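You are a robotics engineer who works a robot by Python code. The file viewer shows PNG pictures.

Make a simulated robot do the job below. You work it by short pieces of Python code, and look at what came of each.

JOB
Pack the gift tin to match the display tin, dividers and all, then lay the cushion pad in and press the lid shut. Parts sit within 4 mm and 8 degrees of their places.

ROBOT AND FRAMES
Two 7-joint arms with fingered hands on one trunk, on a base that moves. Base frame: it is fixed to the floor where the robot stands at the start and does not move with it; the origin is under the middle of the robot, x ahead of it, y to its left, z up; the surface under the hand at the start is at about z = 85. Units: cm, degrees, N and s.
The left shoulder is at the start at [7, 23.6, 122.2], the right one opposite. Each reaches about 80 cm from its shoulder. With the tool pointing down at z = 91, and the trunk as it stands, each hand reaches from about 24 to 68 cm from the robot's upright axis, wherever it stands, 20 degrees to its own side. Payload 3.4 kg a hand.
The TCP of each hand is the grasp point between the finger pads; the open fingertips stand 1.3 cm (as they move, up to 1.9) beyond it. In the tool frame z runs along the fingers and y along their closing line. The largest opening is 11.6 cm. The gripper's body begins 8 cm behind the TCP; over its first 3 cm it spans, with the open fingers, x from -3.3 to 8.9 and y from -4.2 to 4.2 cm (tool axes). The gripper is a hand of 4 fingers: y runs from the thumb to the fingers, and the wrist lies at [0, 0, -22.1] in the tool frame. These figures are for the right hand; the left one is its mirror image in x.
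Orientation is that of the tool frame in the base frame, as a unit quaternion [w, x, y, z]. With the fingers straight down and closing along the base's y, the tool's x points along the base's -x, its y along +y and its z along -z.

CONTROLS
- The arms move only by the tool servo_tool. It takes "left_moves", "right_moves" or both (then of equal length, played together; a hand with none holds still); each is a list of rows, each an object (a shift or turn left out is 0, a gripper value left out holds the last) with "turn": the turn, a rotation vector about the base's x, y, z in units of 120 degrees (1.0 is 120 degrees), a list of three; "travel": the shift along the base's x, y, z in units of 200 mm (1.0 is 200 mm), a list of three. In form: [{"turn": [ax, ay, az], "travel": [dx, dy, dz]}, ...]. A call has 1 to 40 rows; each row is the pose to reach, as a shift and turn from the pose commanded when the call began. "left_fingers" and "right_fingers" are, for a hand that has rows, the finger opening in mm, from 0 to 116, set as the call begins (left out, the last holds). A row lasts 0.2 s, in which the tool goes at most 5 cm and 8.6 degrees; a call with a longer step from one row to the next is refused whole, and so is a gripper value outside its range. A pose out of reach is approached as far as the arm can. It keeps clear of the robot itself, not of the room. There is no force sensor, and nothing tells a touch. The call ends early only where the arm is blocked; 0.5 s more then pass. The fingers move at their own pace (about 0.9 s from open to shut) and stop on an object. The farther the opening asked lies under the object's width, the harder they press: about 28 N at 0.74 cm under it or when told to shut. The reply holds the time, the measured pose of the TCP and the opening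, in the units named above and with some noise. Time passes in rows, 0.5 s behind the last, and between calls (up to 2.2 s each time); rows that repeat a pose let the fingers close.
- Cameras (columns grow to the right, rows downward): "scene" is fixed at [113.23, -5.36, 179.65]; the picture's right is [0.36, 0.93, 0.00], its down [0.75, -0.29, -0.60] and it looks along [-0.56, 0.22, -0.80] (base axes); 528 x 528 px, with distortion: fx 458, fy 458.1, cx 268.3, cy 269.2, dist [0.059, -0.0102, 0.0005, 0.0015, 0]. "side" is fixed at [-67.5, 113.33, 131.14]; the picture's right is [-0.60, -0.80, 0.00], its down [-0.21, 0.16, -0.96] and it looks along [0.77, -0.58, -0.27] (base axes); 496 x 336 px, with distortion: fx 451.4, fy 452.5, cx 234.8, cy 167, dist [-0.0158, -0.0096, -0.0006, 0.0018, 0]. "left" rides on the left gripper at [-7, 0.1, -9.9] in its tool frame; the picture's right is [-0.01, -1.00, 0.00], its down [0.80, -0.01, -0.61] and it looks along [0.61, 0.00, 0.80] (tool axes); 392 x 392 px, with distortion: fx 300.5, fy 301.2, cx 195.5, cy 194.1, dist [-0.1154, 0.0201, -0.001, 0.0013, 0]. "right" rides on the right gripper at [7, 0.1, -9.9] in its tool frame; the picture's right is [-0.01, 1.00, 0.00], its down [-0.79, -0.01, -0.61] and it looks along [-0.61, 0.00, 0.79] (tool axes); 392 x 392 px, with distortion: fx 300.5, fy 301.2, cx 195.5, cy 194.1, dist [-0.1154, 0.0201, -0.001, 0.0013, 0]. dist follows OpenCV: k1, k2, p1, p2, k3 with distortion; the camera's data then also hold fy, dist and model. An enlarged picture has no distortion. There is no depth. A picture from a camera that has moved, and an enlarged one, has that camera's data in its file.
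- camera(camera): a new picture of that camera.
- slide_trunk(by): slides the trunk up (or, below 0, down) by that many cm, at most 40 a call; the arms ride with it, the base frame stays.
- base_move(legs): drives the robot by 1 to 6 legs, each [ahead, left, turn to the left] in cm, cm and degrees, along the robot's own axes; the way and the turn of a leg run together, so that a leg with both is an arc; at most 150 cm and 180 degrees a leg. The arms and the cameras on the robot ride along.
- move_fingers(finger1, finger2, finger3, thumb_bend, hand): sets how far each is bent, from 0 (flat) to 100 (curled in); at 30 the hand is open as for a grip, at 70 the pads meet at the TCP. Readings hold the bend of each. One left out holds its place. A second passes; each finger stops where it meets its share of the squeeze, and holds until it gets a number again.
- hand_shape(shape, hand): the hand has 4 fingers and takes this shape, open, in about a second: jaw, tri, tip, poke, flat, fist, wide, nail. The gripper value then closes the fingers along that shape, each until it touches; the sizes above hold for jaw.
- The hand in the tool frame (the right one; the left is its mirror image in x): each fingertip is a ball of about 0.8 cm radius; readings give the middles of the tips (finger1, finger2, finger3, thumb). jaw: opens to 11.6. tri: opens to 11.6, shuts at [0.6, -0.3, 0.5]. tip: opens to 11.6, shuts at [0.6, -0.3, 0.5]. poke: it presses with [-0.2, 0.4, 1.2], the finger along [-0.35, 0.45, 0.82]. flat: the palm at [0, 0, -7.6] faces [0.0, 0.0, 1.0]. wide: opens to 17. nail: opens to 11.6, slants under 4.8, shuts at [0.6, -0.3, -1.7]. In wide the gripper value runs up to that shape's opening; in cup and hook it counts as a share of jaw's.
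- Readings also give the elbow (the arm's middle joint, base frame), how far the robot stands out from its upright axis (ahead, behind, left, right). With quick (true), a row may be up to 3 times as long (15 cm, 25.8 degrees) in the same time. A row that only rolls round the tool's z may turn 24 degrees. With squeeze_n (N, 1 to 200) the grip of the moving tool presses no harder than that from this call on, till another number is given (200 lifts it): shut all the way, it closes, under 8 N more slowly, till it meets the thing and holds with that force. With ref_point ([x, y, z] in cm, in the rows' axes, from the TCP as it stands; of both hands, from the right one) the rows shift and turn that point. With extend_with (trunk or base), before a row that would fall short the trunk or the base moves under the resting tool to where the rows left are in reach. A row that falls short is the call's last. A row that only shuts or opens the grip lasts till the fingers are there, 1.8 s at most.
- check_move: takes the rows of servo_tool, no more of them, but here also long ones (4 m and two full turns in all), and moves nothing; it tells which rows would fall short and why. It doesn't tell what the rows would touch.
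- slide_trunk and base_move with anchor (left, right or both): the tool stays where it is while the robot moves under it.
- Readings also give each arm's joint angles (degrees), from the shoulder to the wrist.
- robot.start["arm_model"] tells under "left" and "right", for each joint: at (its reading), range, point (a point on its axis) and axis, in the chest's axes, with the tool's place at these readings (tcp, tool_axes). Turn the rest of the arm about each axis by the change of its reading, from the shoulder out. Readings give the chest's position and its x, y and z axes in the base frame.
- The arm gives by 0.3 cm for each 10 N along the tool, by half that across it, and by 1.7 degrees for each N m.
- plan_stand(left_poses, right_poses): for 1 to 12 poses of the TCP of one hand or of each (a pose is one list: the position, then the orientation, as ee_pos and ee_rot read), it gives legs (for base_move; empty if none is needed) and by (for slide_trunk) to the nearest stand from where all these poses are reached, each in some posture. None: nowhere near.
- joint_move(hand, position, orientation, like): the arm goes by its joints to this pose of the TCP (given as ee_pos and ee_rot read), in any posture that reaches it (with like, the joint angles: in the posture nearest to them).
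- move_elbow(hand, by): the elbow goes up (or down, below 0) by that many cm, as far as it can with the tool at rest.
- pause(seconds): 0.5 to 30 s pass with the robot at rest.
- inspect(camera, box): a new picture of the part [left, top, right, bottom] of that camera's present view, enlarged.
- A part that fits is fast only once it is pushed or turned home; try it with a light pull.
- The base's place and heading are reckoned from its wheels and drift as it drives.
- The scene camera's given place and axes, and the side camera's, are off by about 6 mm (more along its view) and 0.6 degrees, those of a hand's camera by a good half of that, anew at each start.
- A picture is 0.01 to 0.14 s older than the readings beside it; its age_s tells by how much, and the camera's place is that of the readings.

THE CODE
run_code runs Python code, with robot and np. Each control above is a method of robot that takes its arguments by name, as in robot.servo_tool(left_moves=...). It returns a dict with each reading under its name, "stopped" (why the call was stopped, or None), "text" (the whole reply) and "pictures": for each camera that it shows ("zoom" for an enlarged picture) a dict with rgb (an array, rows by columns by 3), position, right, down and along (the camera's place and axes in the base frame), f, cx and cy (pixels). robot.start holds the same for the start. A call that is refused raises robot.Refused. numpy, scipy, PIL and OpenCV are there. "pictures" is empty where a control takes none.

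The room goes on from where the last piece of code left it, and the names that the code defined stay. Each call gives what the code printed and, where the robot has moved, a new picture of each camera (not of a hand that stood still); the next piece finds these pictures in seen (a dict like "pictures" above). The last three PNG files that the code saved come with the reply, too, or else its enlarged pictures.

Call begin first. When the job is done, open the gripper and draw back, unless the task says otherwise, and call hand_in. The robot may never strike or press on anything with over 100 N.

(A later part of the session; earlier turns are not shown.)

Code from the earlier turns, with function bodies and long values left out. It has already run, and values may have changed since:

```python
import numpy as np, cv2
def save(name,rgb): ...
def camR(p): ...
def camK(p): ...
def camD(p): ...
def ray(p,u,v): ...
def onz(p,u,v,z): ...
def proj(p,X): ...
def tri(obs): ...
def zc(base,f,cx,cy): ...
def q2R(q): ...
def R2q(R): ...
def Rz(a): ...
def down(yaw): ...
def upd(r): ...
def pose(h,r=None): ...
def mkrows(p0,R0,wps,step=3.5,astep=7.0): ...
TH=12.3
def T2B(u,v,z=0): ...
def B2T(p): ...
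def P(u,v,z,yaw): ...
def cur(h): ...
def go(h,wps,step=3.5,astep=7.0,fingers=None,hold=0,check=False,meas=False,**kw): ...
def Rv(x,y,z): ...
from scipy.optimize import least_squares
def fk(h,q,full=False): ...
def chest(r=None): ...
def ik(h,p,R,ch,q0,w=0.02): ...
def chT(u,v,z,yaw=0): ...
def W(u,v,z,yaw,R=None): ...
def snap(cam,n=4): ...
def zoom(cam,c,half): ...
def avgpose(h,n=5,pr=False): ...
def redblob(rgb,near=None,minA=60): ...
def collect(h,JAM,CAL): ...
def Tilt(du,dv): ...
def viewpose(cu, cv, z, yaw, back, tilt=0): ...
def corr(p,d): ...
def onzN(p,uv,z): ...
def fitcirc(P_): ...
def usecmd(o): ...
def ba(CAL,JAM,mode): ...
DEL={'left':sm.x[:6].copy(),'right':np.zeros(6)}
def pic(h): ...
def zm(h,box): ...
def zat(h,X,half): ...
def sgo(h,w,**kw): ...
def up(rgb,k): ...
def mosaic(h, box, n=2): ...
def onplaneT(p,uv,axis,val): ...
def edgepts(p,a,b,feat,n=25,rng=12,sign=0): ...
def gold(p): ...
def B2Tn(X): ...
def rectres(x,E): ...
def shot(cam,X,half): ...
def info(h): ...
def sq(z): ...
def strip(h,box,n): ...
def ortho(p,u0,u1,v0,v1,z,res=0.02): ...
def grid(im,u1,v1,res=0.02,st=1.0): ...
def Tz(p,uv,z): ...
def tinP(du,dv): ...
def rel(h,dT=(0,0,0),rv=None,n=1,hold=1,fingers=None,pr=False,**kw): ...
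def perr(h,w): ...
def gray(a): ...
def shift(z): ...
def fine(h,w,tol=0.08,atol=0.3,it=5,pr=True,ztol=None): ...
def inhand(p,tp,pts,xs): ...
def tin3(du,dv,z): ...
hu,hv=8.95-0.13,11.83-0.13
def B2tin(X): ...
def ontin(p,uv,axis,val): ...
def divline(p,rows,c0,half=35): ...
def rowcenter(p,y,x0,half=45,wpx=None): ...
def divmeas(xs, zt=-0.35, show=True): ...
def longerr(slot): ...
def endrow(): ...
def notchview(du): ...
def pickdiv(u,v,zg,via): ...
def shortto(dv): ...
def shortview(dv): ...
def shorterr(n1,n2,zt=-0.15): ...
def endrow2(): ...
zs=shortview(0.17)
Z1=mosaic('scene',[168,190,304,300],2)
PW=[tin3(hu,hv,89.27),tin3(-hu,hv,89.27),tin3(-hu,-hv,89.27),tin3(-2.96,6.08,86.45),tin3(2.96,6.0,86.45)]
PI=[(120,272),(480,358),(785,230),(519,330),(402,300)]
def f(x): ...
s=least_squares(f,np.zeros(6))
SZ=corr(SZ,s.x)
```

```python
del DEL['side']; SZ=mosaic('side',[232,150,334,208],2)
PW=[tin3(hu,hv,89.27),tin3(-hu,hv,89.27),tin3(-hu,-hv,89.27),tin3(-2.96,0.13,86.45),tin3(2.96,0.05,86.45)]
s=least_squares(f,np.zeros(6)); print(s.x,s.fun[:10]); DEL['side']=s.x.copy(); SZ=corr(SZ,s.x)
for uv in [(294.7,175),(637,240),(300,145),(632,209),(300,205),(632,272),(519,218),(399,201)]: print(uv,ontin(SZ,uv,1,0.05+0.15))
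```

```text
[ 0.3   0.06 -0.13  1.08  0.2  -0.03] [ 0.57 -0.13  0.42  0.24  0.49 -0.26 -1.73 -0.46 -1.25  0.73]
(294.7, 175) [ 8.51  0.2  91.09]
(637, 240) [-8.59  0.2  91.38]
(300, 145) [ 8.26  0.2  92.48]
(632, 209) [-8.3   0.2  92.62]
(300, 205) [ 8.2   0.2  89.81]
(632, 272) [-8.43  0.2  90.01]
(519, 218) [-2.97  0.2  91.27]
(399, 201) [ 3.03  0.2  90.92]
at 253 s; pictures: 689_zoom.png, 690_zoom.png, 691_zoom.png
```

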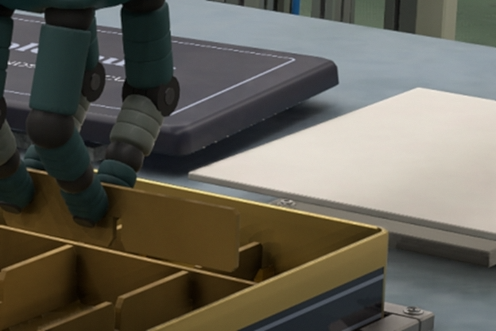

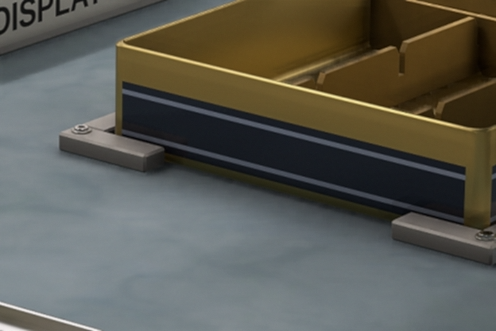

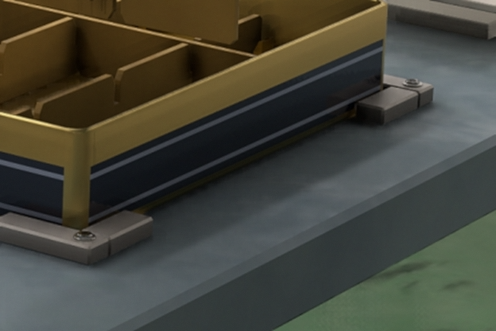

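```python
es=[endrow2()]
rel('left',(0.02,0,-1.0),rv=(0,-0.6,0.3),n=4,pr=True); es.append(endrow2())
rel('left',(0,0,-0.9),n=3); es.append(endrow2()); ev,ea,t=shorterr(0.26,0.15,zt=-0.05)
if abs(ev)>0.07 or abs(t[0]-0.07)>0.08: rel('left',((0.07-t[0])*0.6,-ev*0.6,0)); ev,ea,t=shorterr(0.26,0.15,zt=-0.05)
assert abs(ev)<0.15
for dz in [0.9,0.7,0.6,0.5]:
    rel('left',(0,0,-dz),n=3,pr=True); es.append(endrow2())
save('a',np.hstack(es))
Z1=mosaic('scene',[168,190,304,300],2); save('b',Z1['rgb'])
```

```text
left T [37.94  5.29 91.52] meas-cmd [-0.09 -0.05  0.07] [ 0.18 -0.07 -0.39] open 0.26
dv err at notches [-0.1  -0.14] tcp [-0.09  0.1  90.61]
dv err at notches [0.12 0.08] tcp [ 0.01  0.26 90.48]
left T [38.16  5.34 89.63] meas-cmd [ 0.04 -0.06 -0.02] [ 0.17 -0.07 -0.28] open 0.24
left T [38.14  5.43 88.84] meas-cmd [ 0.01  0.02 -0.11] [ 0.17 -0.07 -0.28] open 0.16
left T [37.96  5.33 88.32] meas-cmd [-0.17 -0.08 -0.03] [ 0.17 -0.07 -0.28] open 0.16
left T [38.08  5.35 87.92] meas-cmd [-0.05 -0.06  0.07] [ 0.17 -0.07 -0.28] open 0.16
at 260 s; pictures: scene, left, side, m.png, a.png, b.png
```

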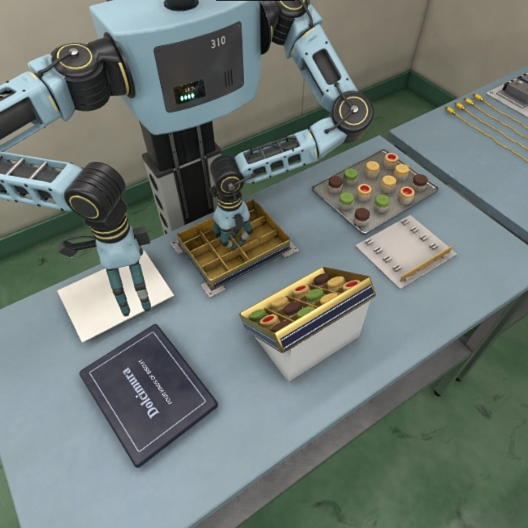

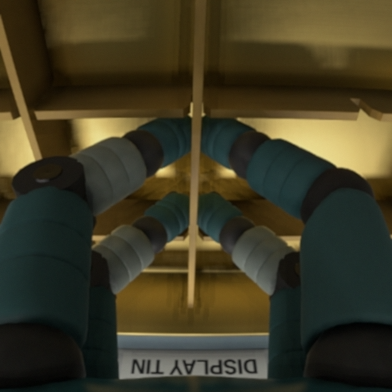

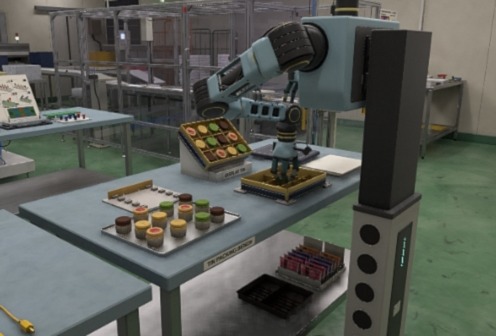

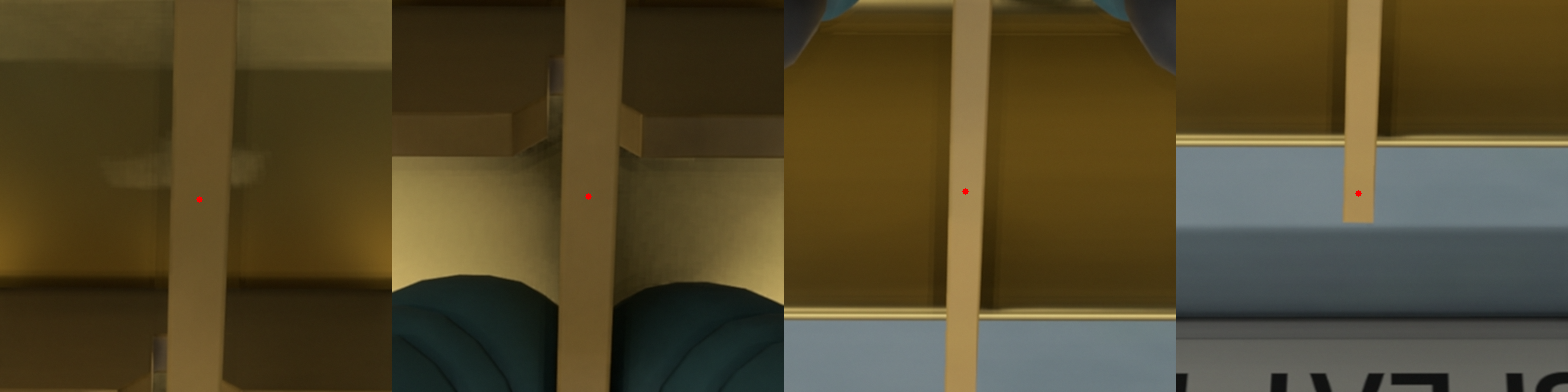

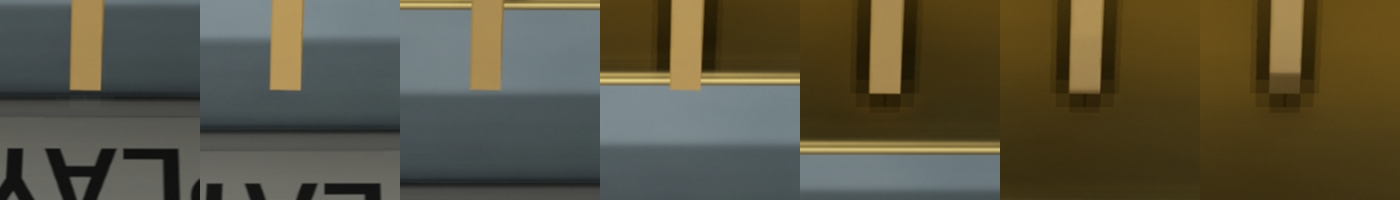

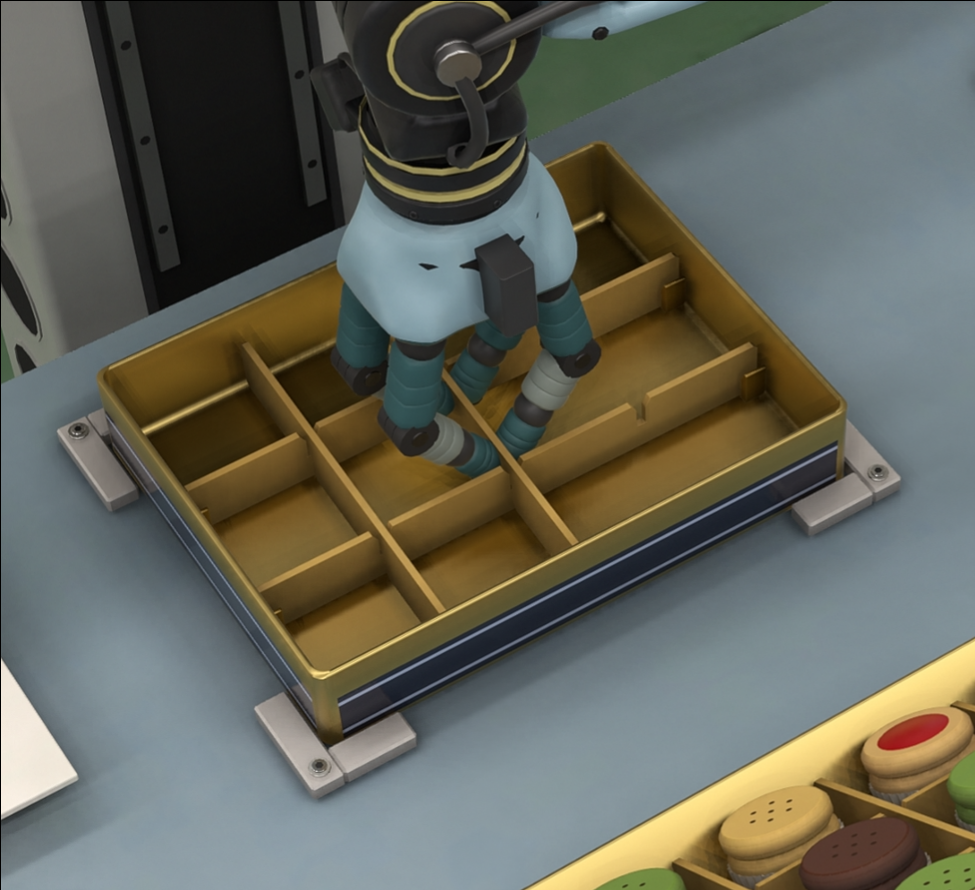

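```python
rel('left',(0.04,0,-0.3),n=2,pr=True)
rel('left',fingers=10,hold=3,pr=True)
rel('left',(0,0,2.0),n=4); rel('left',(0,0,6),n=3)
sgo('left',[W(42,16,97,-130)])
g=pickdiv(70.82,42.58,87.85,[W(55,35,97,-89.4)])
Z1=mosaic('scene',[168,190,304,300],2); save('b',Z1['rgb'])
shortto(6.1)
ev,ea,t=shorterr(6.19,6.08,zt=-0.1)
zs=shortview(6.13); print(np.argmin(np.diff(gray(endrow2())[:,80:90].mean(1))))
SZ=mosaic('side',[232,150,334,208],2); save('a',SZ['rgb'])
```

```text
left T [38.37  5.43 87.57] meas-cmd [0.2  0.02 0.02] [ 0.17 -0.07 -0.28] open 0.16
left T [38.17  5.41 87.54] meas-cmd [ 0.    0.01 -0.01] [ 0.17 -0.07 -0.28] open 0.88
left T [41.92 16.05 97.09] err [-0.09  0.03  0.09] [-0.06  0.1   0.22] open 0.88 J [66, 36, -92, 130, 65, -90, 54]
left T [70.92 42.54 91.05] err [ 0.11 -0.02  0.05] [0.12 0.34 0.01] open 0.88 J [67, 37, -80, 51, 78, -76, 15]
fine 2 [ 0.01  0.02 -0.11] [-0.09 -0.07  0.01]
fine 0 [0.09 0.06 0.03] [-0.09 -0.07  0.01]
fine 3 [ 0.05  0.   -0.01] [-0.11 -0.23  0.17]
left T [70.84 42.57 87.83] meas-cmd [ 0.02 -0.11 -0.06] [ 0.03 -0.01  0.02] open 0.0
left T [70.44 42.32 95.5 ] meas-cmd [-0.38 -0.35  0.11] [ 0.03 -0.01  0.02] open 0.0
left T [38.   11.44 93.87] err [-0.12  0.06 -0.13] [-0.23 -0.02  0.14] open 0.0 J [65, 25, -100, 126, 59, -87, 15]
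fine 1 [0.1  0.06 0.05] [-0.23  0.02  0.14]
dv err at notches [0.06 0.05] tcp [ 0.1   6.16 92.45]
94
at 287 s; pictures: scene, left, side, m.png, k.png, a.png
```

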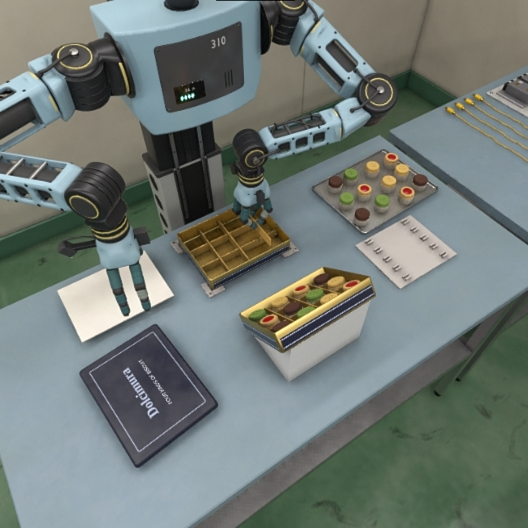

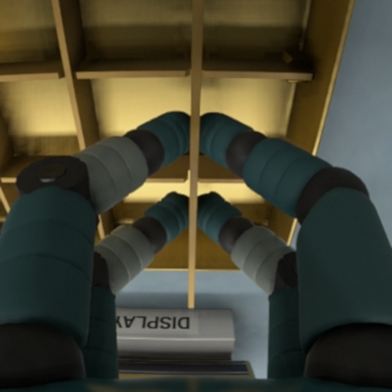

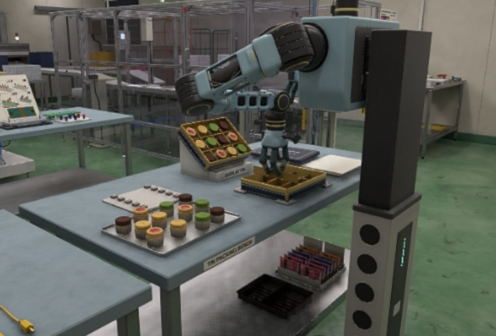

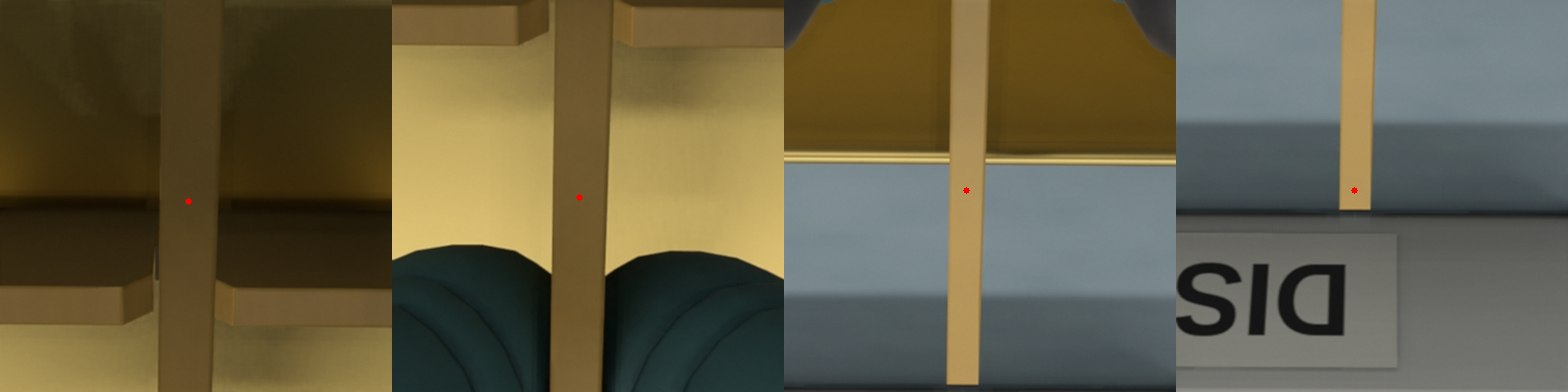

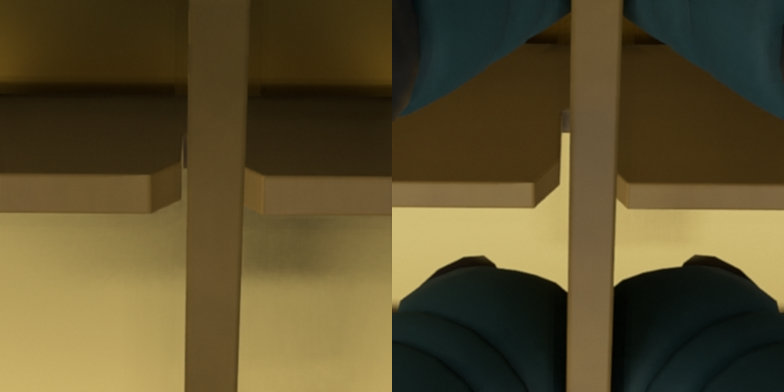

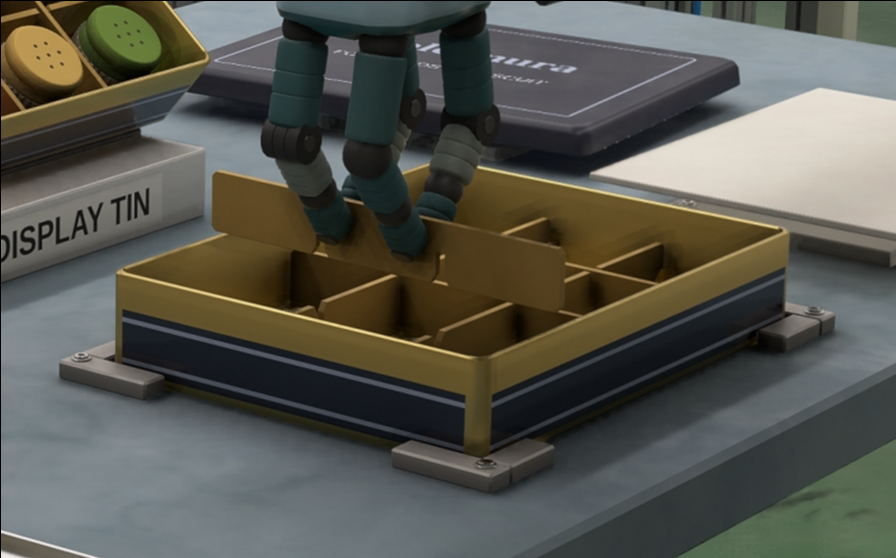

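```python
print(ontin(zs[0],(207,194),2,87.68),ontin(zs[1],(188,195),2,87.68))
for uv in [(212,200),(561.5,280),(217,171),(556,247),(217,231),(556,311)]: print(uv,ontin(SZ,uv,1,6.03+0.15))
es=[endrow2()]
rel('left',(0.0,-0.03,-1.0),rv=(0,-0.4,0),n=4,pr=True); es.append(endrow2())
rel('left',(0,0,-0.9),n=3); es.append(endrow2()); ev,ea,t=shorterr(6.19,6.08,zt=-0.05)
if abs(ev)>0.08 or abs(t[0]-0.07)>0.1: rel('left',((0.07-t[0])*0.6,-ev*0.6,0)); ev,ea,t=shorterr(6.19,6.08,zt=-0.05)
assert abs(ev)<0.17
for dz in [0.9,0.7,0.6,0.5]:
    rel('left',(0,0,-dz),n=3,pr=True); es.append(endrow2())
save('a',np.hstack(es))
Z1=mosaic('scene',[168,190,304,300],2); save('b',Z1['rgb'])
```

```text
[-3.03  6.21 87.68] [ 2.9   6.03 87.68]
(212, 200) [ 8.39  6.18 91.25]
(561.5, 280) [-8.84  6.18 91.11]
(217, 171) [ 8.15  6.18 92.55]
(556, 247) [-8.53  6.18 92.39]
(217, 231) [ 8.11  6.18 89.95]
(556, 311) [-8.65  6.18 89.81]
left T [38.15 11.42 91.33] meas-cmd [-0.05  0.15 -0.14] [-0.2   0.38  0.14] open 0.0
dv err at notches [-0.05 -0.04] tcp [ 0.07  6.14 90.57]
left T [38.11 11.31 89.7 ] meas-cmd [-0.08  0.05  0.03] [0.06 0.06 0.14] open 0.0
left T [38.26 11.33 89.19] meas-cmd [0.06 0.06 0.22] [ 0.19 -0.04  0.14] open 0.0
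left T [38.25 11.25 88.3 ] meas-cmd [ 0.06 -0.02 -0.07] [ 0.19 -0.04  0.14] open 0.0
left T [38.4  11.3  87.74] meas-cmd [ 0.2   0.03 -0.13] [0.06 0.06 0.14] open 0.0
at 293 s; pictures: scene, left, side, m.png, a.png, b.png
```

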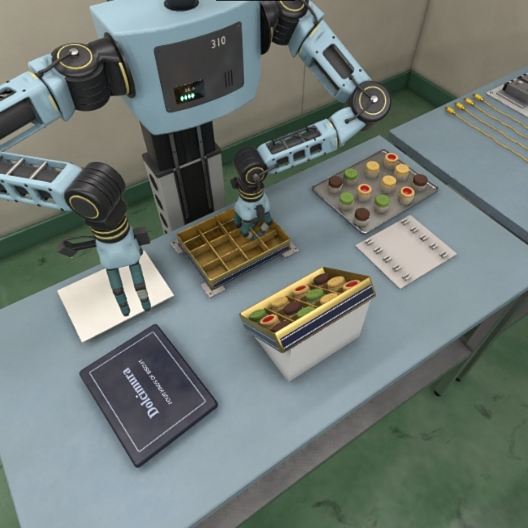

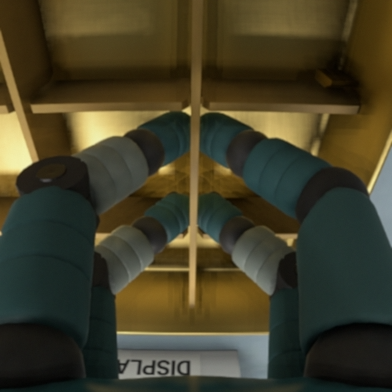

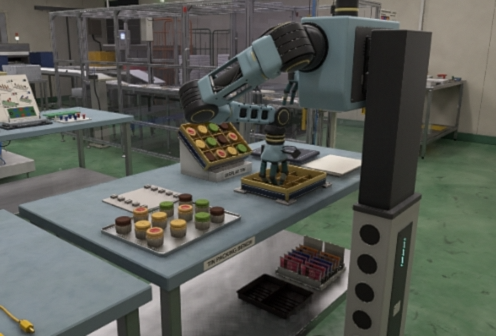

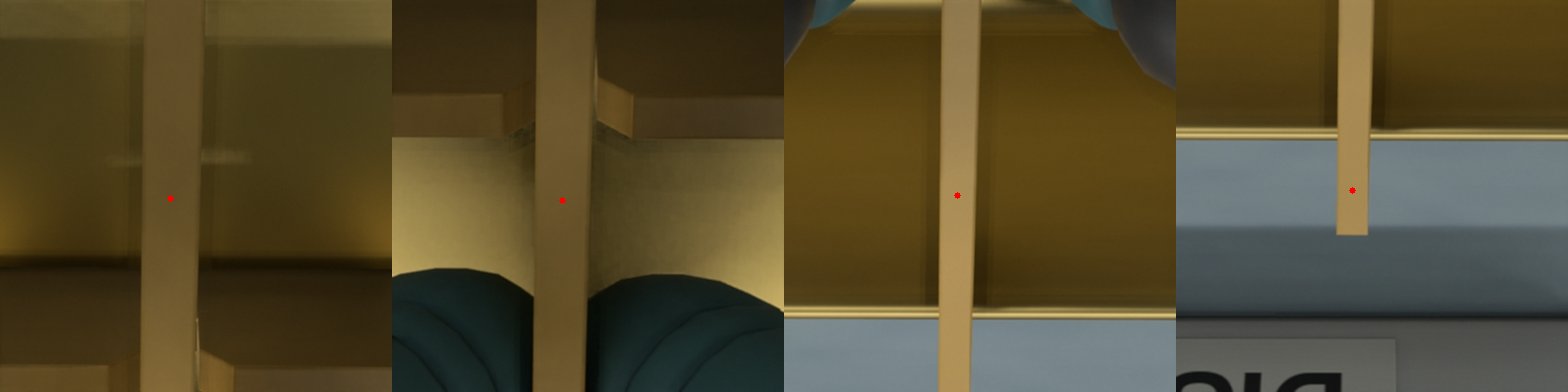

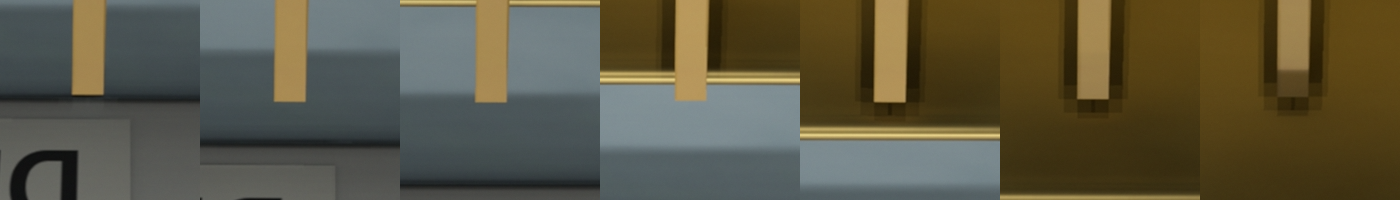

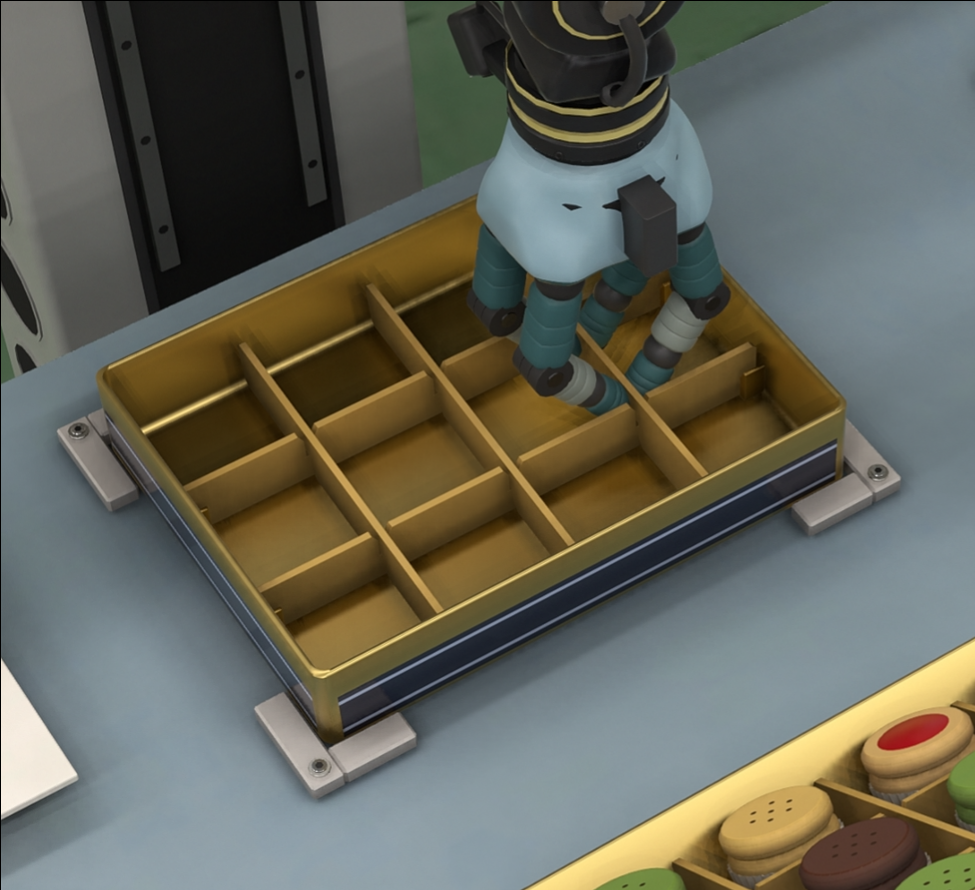

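```python
rel('left',(0.0,0,-0.2),n=2,pr=True)
rel('left',fingers=10,hold=3,pr=True)
rel('left',(0,0,2.0),n=4); rel('left',(0,0,6),n=3)
u,v=tinP(-2,0)
sgo('left',[W(u,v,101,-179.35)],fingers=110,hold=3)
K2=mosaic('left',[20,0,372,230],3); save('a',K2['rgb'])
sgo('left',[W(42,5,109,-179.35,Tilt(0,-8))],hold=3)
K3=mosaic('left',[50,130,342,360],2); save('b',K3['rgb'])
```

```text
left T [38.24 11.31 87.61] meas-cmd [ 0.04  0.05 -0.06] [-0.06  0.16  0.25] open 0.0
left T [38.24 11.31 87.58] meas-cmd [ 0.04  0.05 -0.09] [0.06 0.06 0.14] open 0.91
left T [ 36.19   5.26 100.93] err [ 0.01  0.04 -0.07] [0.08 0.35 0.02] open 11.03 J [68, 10, -91, 123, 69, -97, 23]
left T [ 42.33   4.91 108.63] err [ 0.34 -0.02 -0.37] [-0.11 -0.08 -0.06] open 11.04 J [84, 10, -86, 120, 79, -98, 21]
at 300 s; pictures: scene, left, side, a.png, b.png
```

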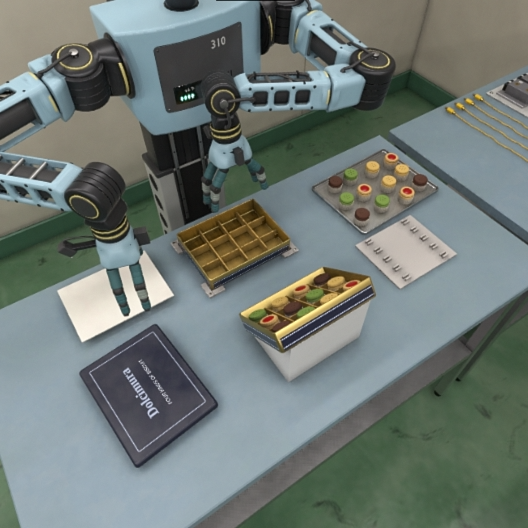

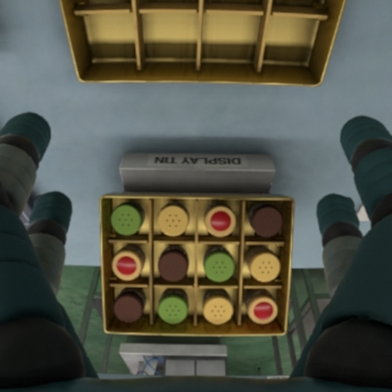

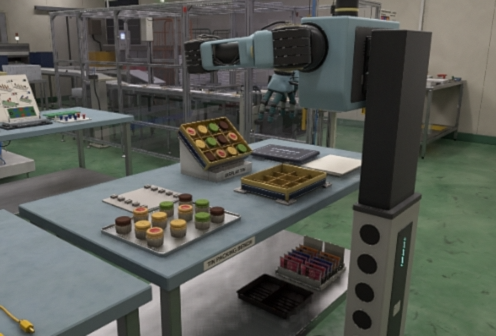

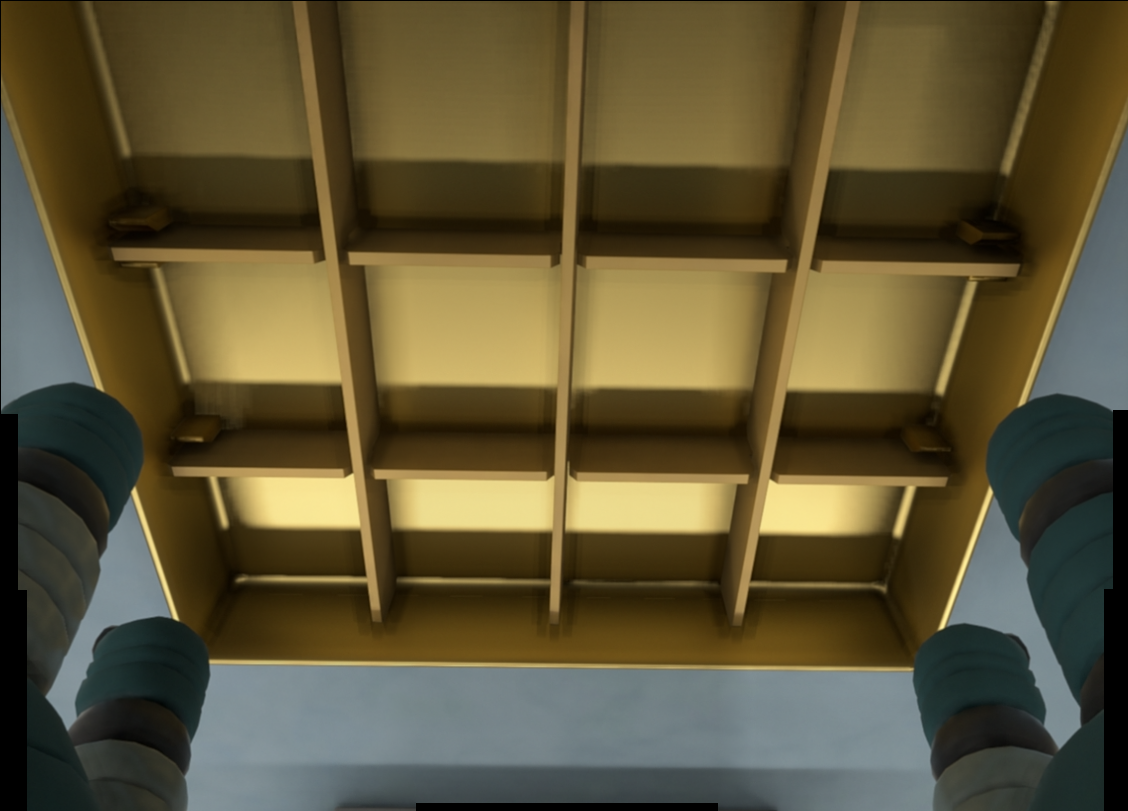

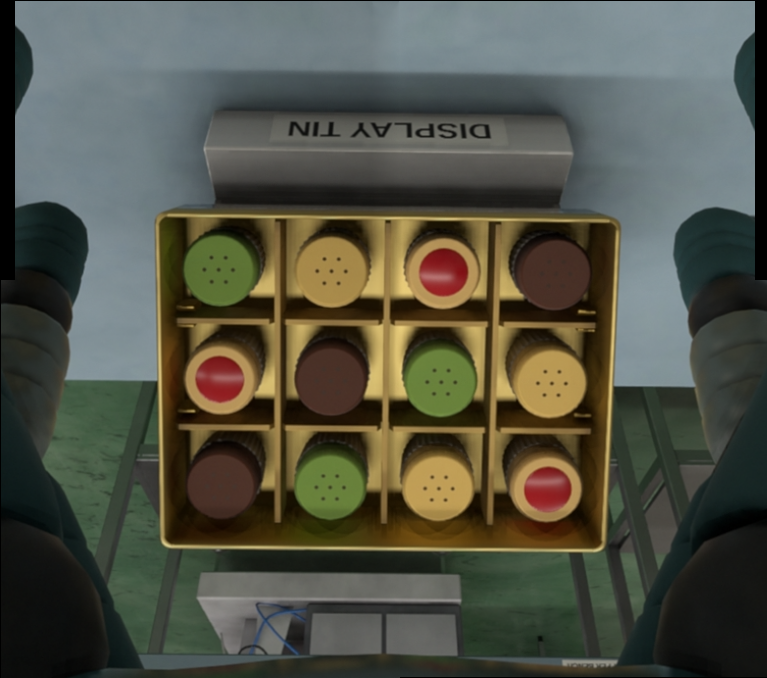

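```python
PAT={(-1,-1.5):'green',(-1,-.5):'plain',(-1,.5):'jam',(-1,1.5):'choc',(0,-1.5):'jam',(0,-.5):'choc',(0,.5):'green',(0,1.5):'plain',(1,-1.5):'choc',(1,-.5):'green',(1,.5):'plain',(1,1.5):'jam'}
raw=[('choc',25.94,49.22),('green',24.7,54.76),('plain',24.12,62.24),('jam',23.01,69.23),('plain',28.57,69.67),('choc',34.22,72.35),('plain',31.48,63.57),('jam',32.03,55.41),('green',33.32,49.19),('choc',40.22,50.41),('green',37.78,57.94),('jam',37.62,65.87)]
BIS=[dict(kind=k,uv=B2T([x,y,0])[:2]+[-0.7,-0.95]) for k,x,y in raw]
for b in BIS: print(b)
sgo('left',[W(44,25,104,-140),W(43,44,101,-90)],hold=2)
def rect(z,uv,h=88.3,half=2.6,res=0.015): return ortho(z,uv[0]-half,uv[0]+half,uv[1]-half,uv[1]+half,h,res)
ims=[]
for b in BIS:
    z=zat('left',T2B(*b['uv'],88.3),40); ims.append(cv2.resize(rect(z,b['uv']),(260,260),interpolation=cv2.INTER_AREA))
save('a',np.vstack([np.hstack(ims[i:i+4]) for i in (0,4,8)]))
```

```text
{'kind': 'choc', 'uv': array([35.13, 41.61])}
{'kind': 'green', 'uv': array([35.1 , 47.29])}
{'kind': 'plain', 'uv': array([36.13, 54.72])}
{'kind': 'jam', 'uv': array([36.53, 61.79])}
{'kind': 'plain', 'uv': array([42.06, 61.03])}
{'kind': 'choc', 'uv': array([48.15, 62.45])}
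{'kind': 'plain', 'uv': array([43.6 , 54.45])}
{'kind': 'jam', 'uv': array([42.4 , 46.36])}
{'kind': 'green', 'uv': array([42.33, 40.01])}
{'kind': 'choc', 'uv': array([49.34, 39.73])}
{'kind': 'green', 'uv': array([48.56, 47.61])}
{'kind': 'jam', 'uv': array([50.09, 55.39])}
left T [ 42.9   44.25 100.79] err [-0.15  0.22 -0.21] [-0.07 -0.09 -0.12] open 11.04 J [67, 100, -84, 137, 80, -76, 38]
at 304 s; pictures: scene, left, side, a.png
```

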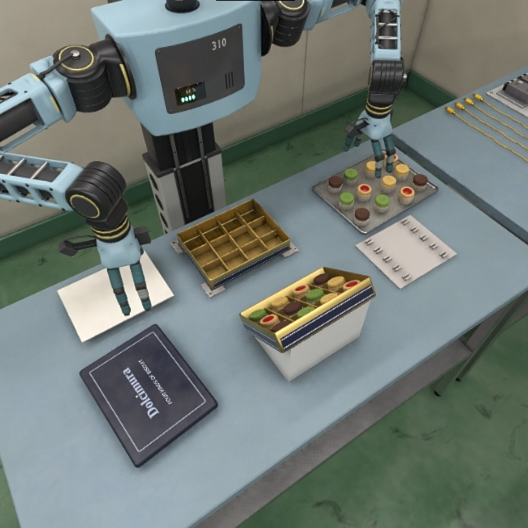

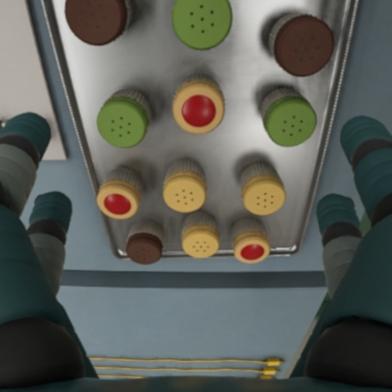

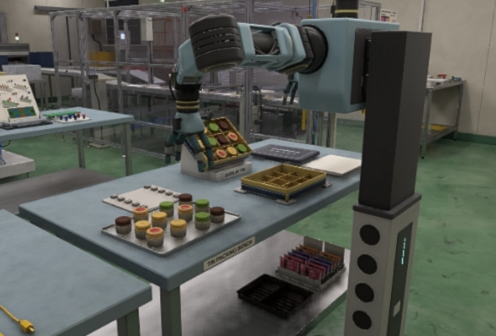

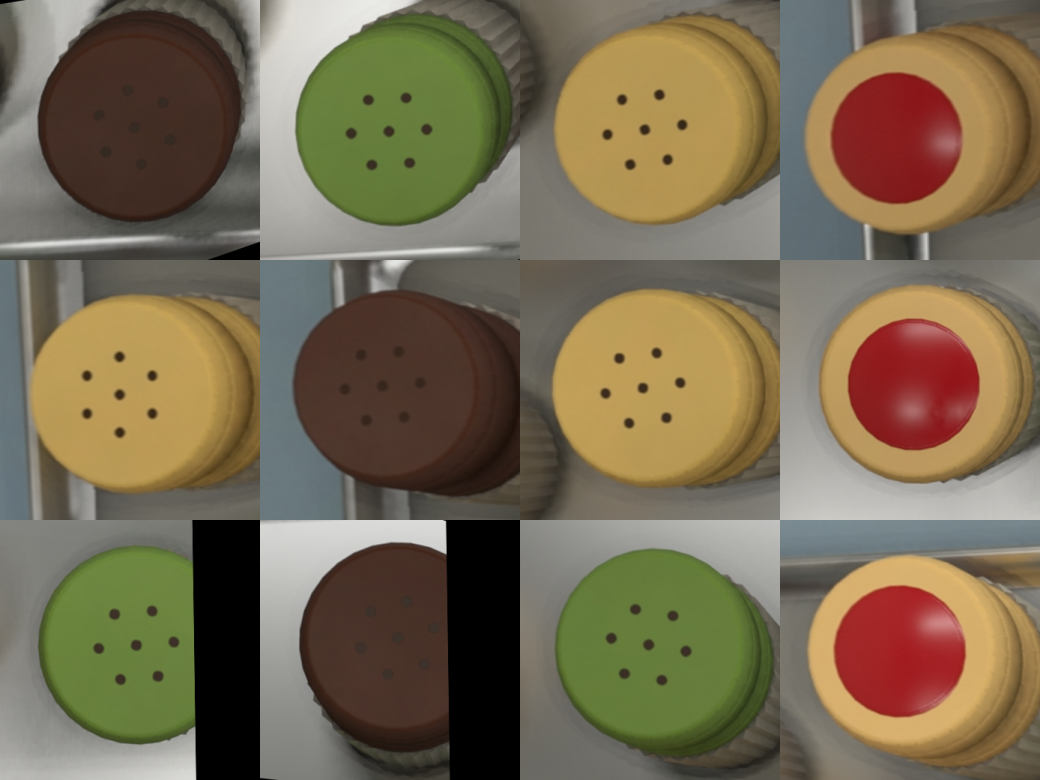

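```python
def findtop(z,uv,kind,h=88.3,half=2.6,res=0.02):
    im=rect(z,uv,h,half,res); a=im.astype(np.float32); n=im.shape[0]
    if kind=='jam':
        bl=[b for b in redblob(im,minA=0.7*np.pi*(1.3/res)**2) if b[4]>0.95]
        if not bl: return None,0,im
        c,rad=fitcirc(bl[0][3]); sc=1.0 if abs(rad*res-1.32)<0.08 else 0
    else:
        g=np.log(a[...,0]+5) if kind!='green' else np.log(a[...,1]+5)
        d=cv2.GaussianBlur(g,(0,0),0.16/res)-cv2.GaussianBlur(g,(0,0),0.06/res); d=np.clip(d,-0.03,0.03 if kind=='choc' else 0.3)
        best=(-1,None)
        for ang in np.arange(0,60,2):
            st=[d]+[cv2.warpAffine(d,np.float32([[1,0,-0.76/res*np.cos(t)],[0,1,-0.76/res*np.sin(t)]]),(n,n)) for t in np.radians(ang+60*np.arange(6))]
            st=np.array(st); m=st.min(0)+st.mean(0); m[:int(.9/res)]=m[-int(.9/res):]=-1; m[:,:int(.9/res)]=m[:,-int(.9/res):]=-1
            m=cv2.GaussianBlur(m,(0,0),1.5); k=np.unravel_index(m.argmax(),m.shape)
            if m[k]>best[0]: best=(m[k],k)
        c=np.array([best[1][1],best[1][0]],float); sc=best[0]/(0.03 if kind=='choc' else 0.25)
    out=np.array([uv[0]+half-c[1]*res,uv[1]+half-c[0]*res]); im=im.copy()
    cv2.circle(im,(int(c[0]),int(c[1])),int(2.0/res),(0,255,255),1); cv2.circle(im,(int(c[0]),int(c[1])),2,(0,255,255),-1)
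    return out,sc,im
def survey(items,h=88.3):
    ims=[]; p=pic('left')
    for b in items:
        X=T2B(*b['uv'],h); c=proj(p,X)[0]
        if not(25<c[0]<367 and 15<c[1]<330): continue
        z=zat('left',X,40); uv,sc,im=findtop(z,b['uv'],b['kind'],h)
        if uv is not None and sc>0.6: b.setdefault('obs',[]).append((z,*proj(z,T2B(*uv,h))[0]))
        else: im=im//2
        ims.append(cv2.resize(im,(130,130),interpolation=cv2.INTER_AREA))
    ims+=[np.zeros_like(ims[0])]*(12-len(ims)); return np.hstack(ims)
rows=[survey(BIS)]
for w in [W(43,39,101,-90),W(39,50,103,-180),W(49,51,103,0)]:
    if w[1].approx_equal(down(TH),0.01): sgo('left',[W(46,50,103,-90)])
    sgo('left',w,hold=2); rows.append(survey(BIS))
save('a',np.vstack(rows))
for b in BIS:
    X,e=tri(b['obs']); b['X']=B2T(X); print(b['kind'],b['X'],e)
z=zoom('side',(130,224),42); save('b',up(z['rgb'],2)); ZS=corr(z,DEL['side'])
```

```text
Traceback (most recent call last):
  File "code60", line 31, in <module>
    rows=[survey(BIS)]
          ~~~~~~^^^^^
  File "code60", line 26, in survey
    z=zat('left',X,40); uv,sc,im=findtop(z,b['uv'],b['kind'],h)
                                 ~~~~~~~^^^^^^^^^^^^^^^^^^^^^^^
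  File "code60", line 14, in findtop
    st=np.array(st); m=st.min(0)+st.mean(0); m[:int(.9/res)]=m[-int(.9/res):]=-1; m[:,:int(.9/res)]=m[:,-int(.9/res):]=-1
ValueError: setting an array element with a sequence. The requested array has an inhomogeneous shape after 2 dimensions. The detected shape was (7, 261) + inhomogeneous part.
at 304 s; pictures: 860_zoom.png, 862_zoom.png, 864_zoom.png
```

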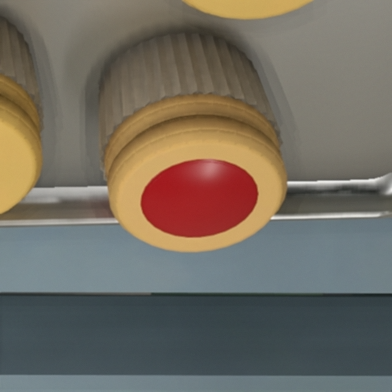

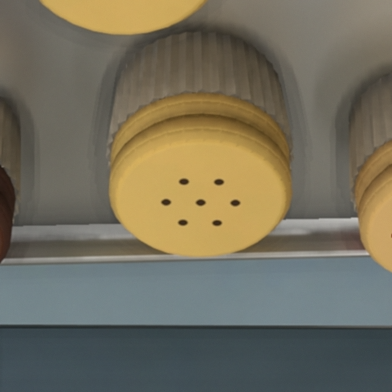

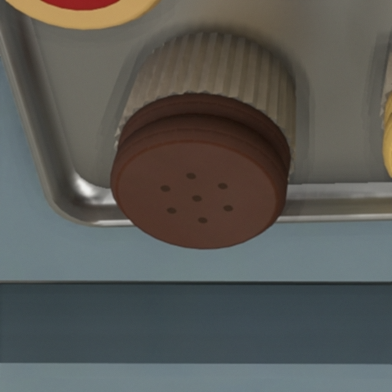

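```python
def rect(z,uv,h=88.3,half=2.6,res=0.02):
    n=int(round(2*half/res)); return np.ascontiguousarray(ortho(z,uv[0]-half-0.05,uv[0]+half,uv[1]-half-0.05,uv[1]+half,h,res)[:n,:n])
for b in BIS: b['obs']=[]
rows=[survey(BIS)]
for w in [[W(43,39,101,-90)],[W(41,50,103,-180)],[W(46,50,103,-90),W(49,51,103,0)]]:
    sgo('left',w,hold=2); rows.append(survey(BIS))
save('a',np.vstack(rows))
for b in BIS:
    X,e=tri(b['obs']); b['X']=B2T(X); print(b['kind'],b['X'],e)
z=zoom('side',(130,224),42); save('b',up(z['rgb'],2)); ZS=corr(z,DEL['side'])
```

```text
left T [ 43.    39.43 101.03] err [-0.09  0.41  0.03] [ 0.02 -0.16 -0.12] open 11.04 J [66, 92, -83, 141, 78, -79, 50]
left T [ 41.07  50.05 103.07] err [0.06 0.06 0.07] [-0.11 -0.01 -0.01] open 11.04 J [70, 112, -85, 135, 86, -76, -66]
left hand would fall short: row 26 (row 26: joint 7 at its end (1 is at the shoulder); short by 0.1 cm and 74.0 degrees; another posture of the arm reaches the last pose; with extend_with the robot looks for a place from which the rows are in reach)
left fingertips at the last pose, as now bent (base frame): [[37.5, 66.8, 102.5], [33.8, 66.0, 102.5], [36.5, 53.7, 102.5], [40.2, 54.5, 102.5]]
Traceback (most recent call last):
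  File "code61", line 7, in <module>
    sgo('left',w,hold=2); rows.append(survey(BIS))
    ~~~^^^^^^^^^^^^^^^^^
  File "code19", line 13, in sgo
    if 'fall short' in r['text']: print(r['text']); raise RuntimeError('short')
                                                    ^^^^^^^^^^^^^^^^^^^^^^^^^^^
RuntimeError: short
at 308 s; pictures: scene, left, side, 933_zoom.png, 935_zoom.png, 937_zoom.png
```

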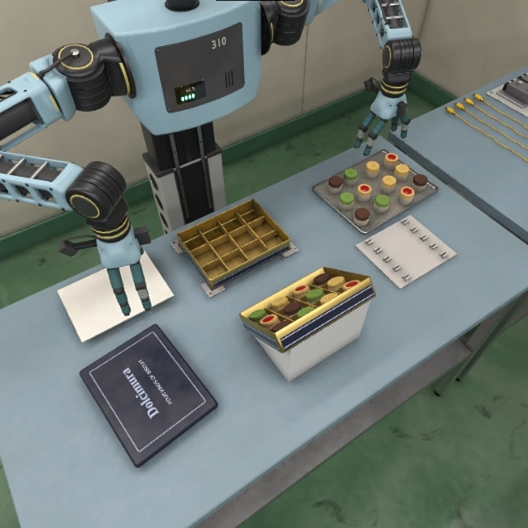

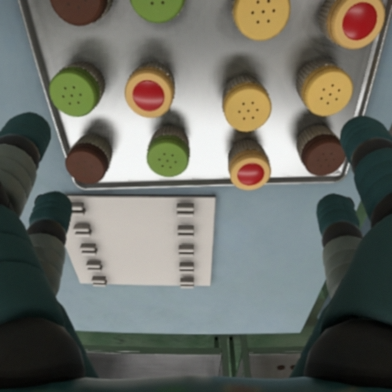

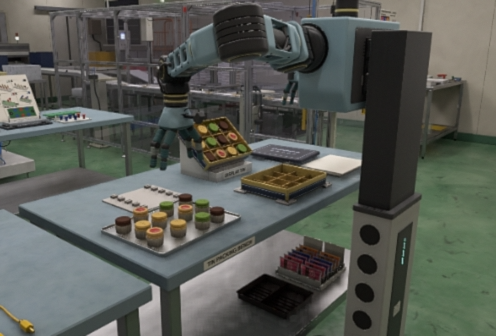

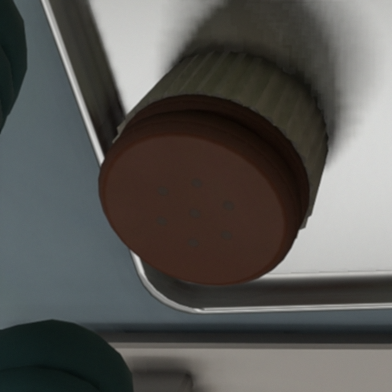

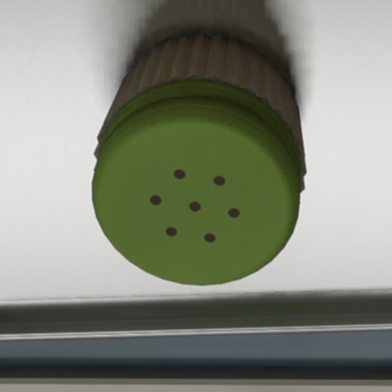

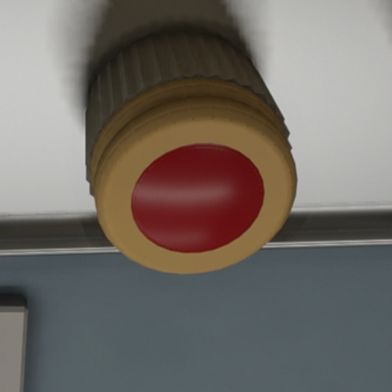

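```python
sgo('left',[W(46,50,103,-90)]); sgo('left',[W(49,51,103,-10)],hold=2); rows.append(survey(BIS))
save('a',np.vstack(rows))
for b in BIS:
    X,e=tri(b['obs']); b['X']=B2T(X); print(b['kind'],b['X'],e)
z=zoom('side',(150,224),42); save('b',up(z['rgb'],2)); ZS=corr(z,DEL['side'])
```

```text
left T [ 45.97  50.15 102.94] err [-0.06  0.14 -0.06] [0.07 0.09 0.2 ] open 11.04 J [68, 101, -80, 126, 86, -78, 26]
left T [ 49.01  51.07 103.11] err [-0.    0.07  0.11] [0.11 0.35 0.11] open 11.04 J [65, 95, -75, 118, 87, -80, 104]
choc [35.31 41.44 88.52] [0.06, 0.07, 0.02]
green [35.22 47.15 88.55] [0.06, 0.08, 0.02]
plain [36.27 54.58 88.53] [0.07, 0.07, 0.01]
jam [36.46 61.82 88.47] [0.06, 0.1, 0.05, 0.05]
plain [42.01 60.98 88.47] [0.07, 0.1, 0.06, 0.06]
choc [48.21 62.31 88.47] [0.08, 0.11, 0.07, 0.08]
plain [43.67 54.39 88.47] [0.06, 0.09, 0.06, 0.07]
jam [42.55 46.18 88.44] [0.06, 0.07, 0.06, 0.07]
green [42.47 39.82 88.48] [0.06, 0.07, 0.06, 0.07]
choc [49.54 39.55 88.5 ] [0.1, 0.1, 0.05, 0.07]
green [48.64 47.5  88.48] [0.07, 0.09, 0.07, 0.08]
jam [50.06 55.27 88.55] [0.02, 0.02]
at 315 s; pictures: scene, left, side, a.png, b.png
```

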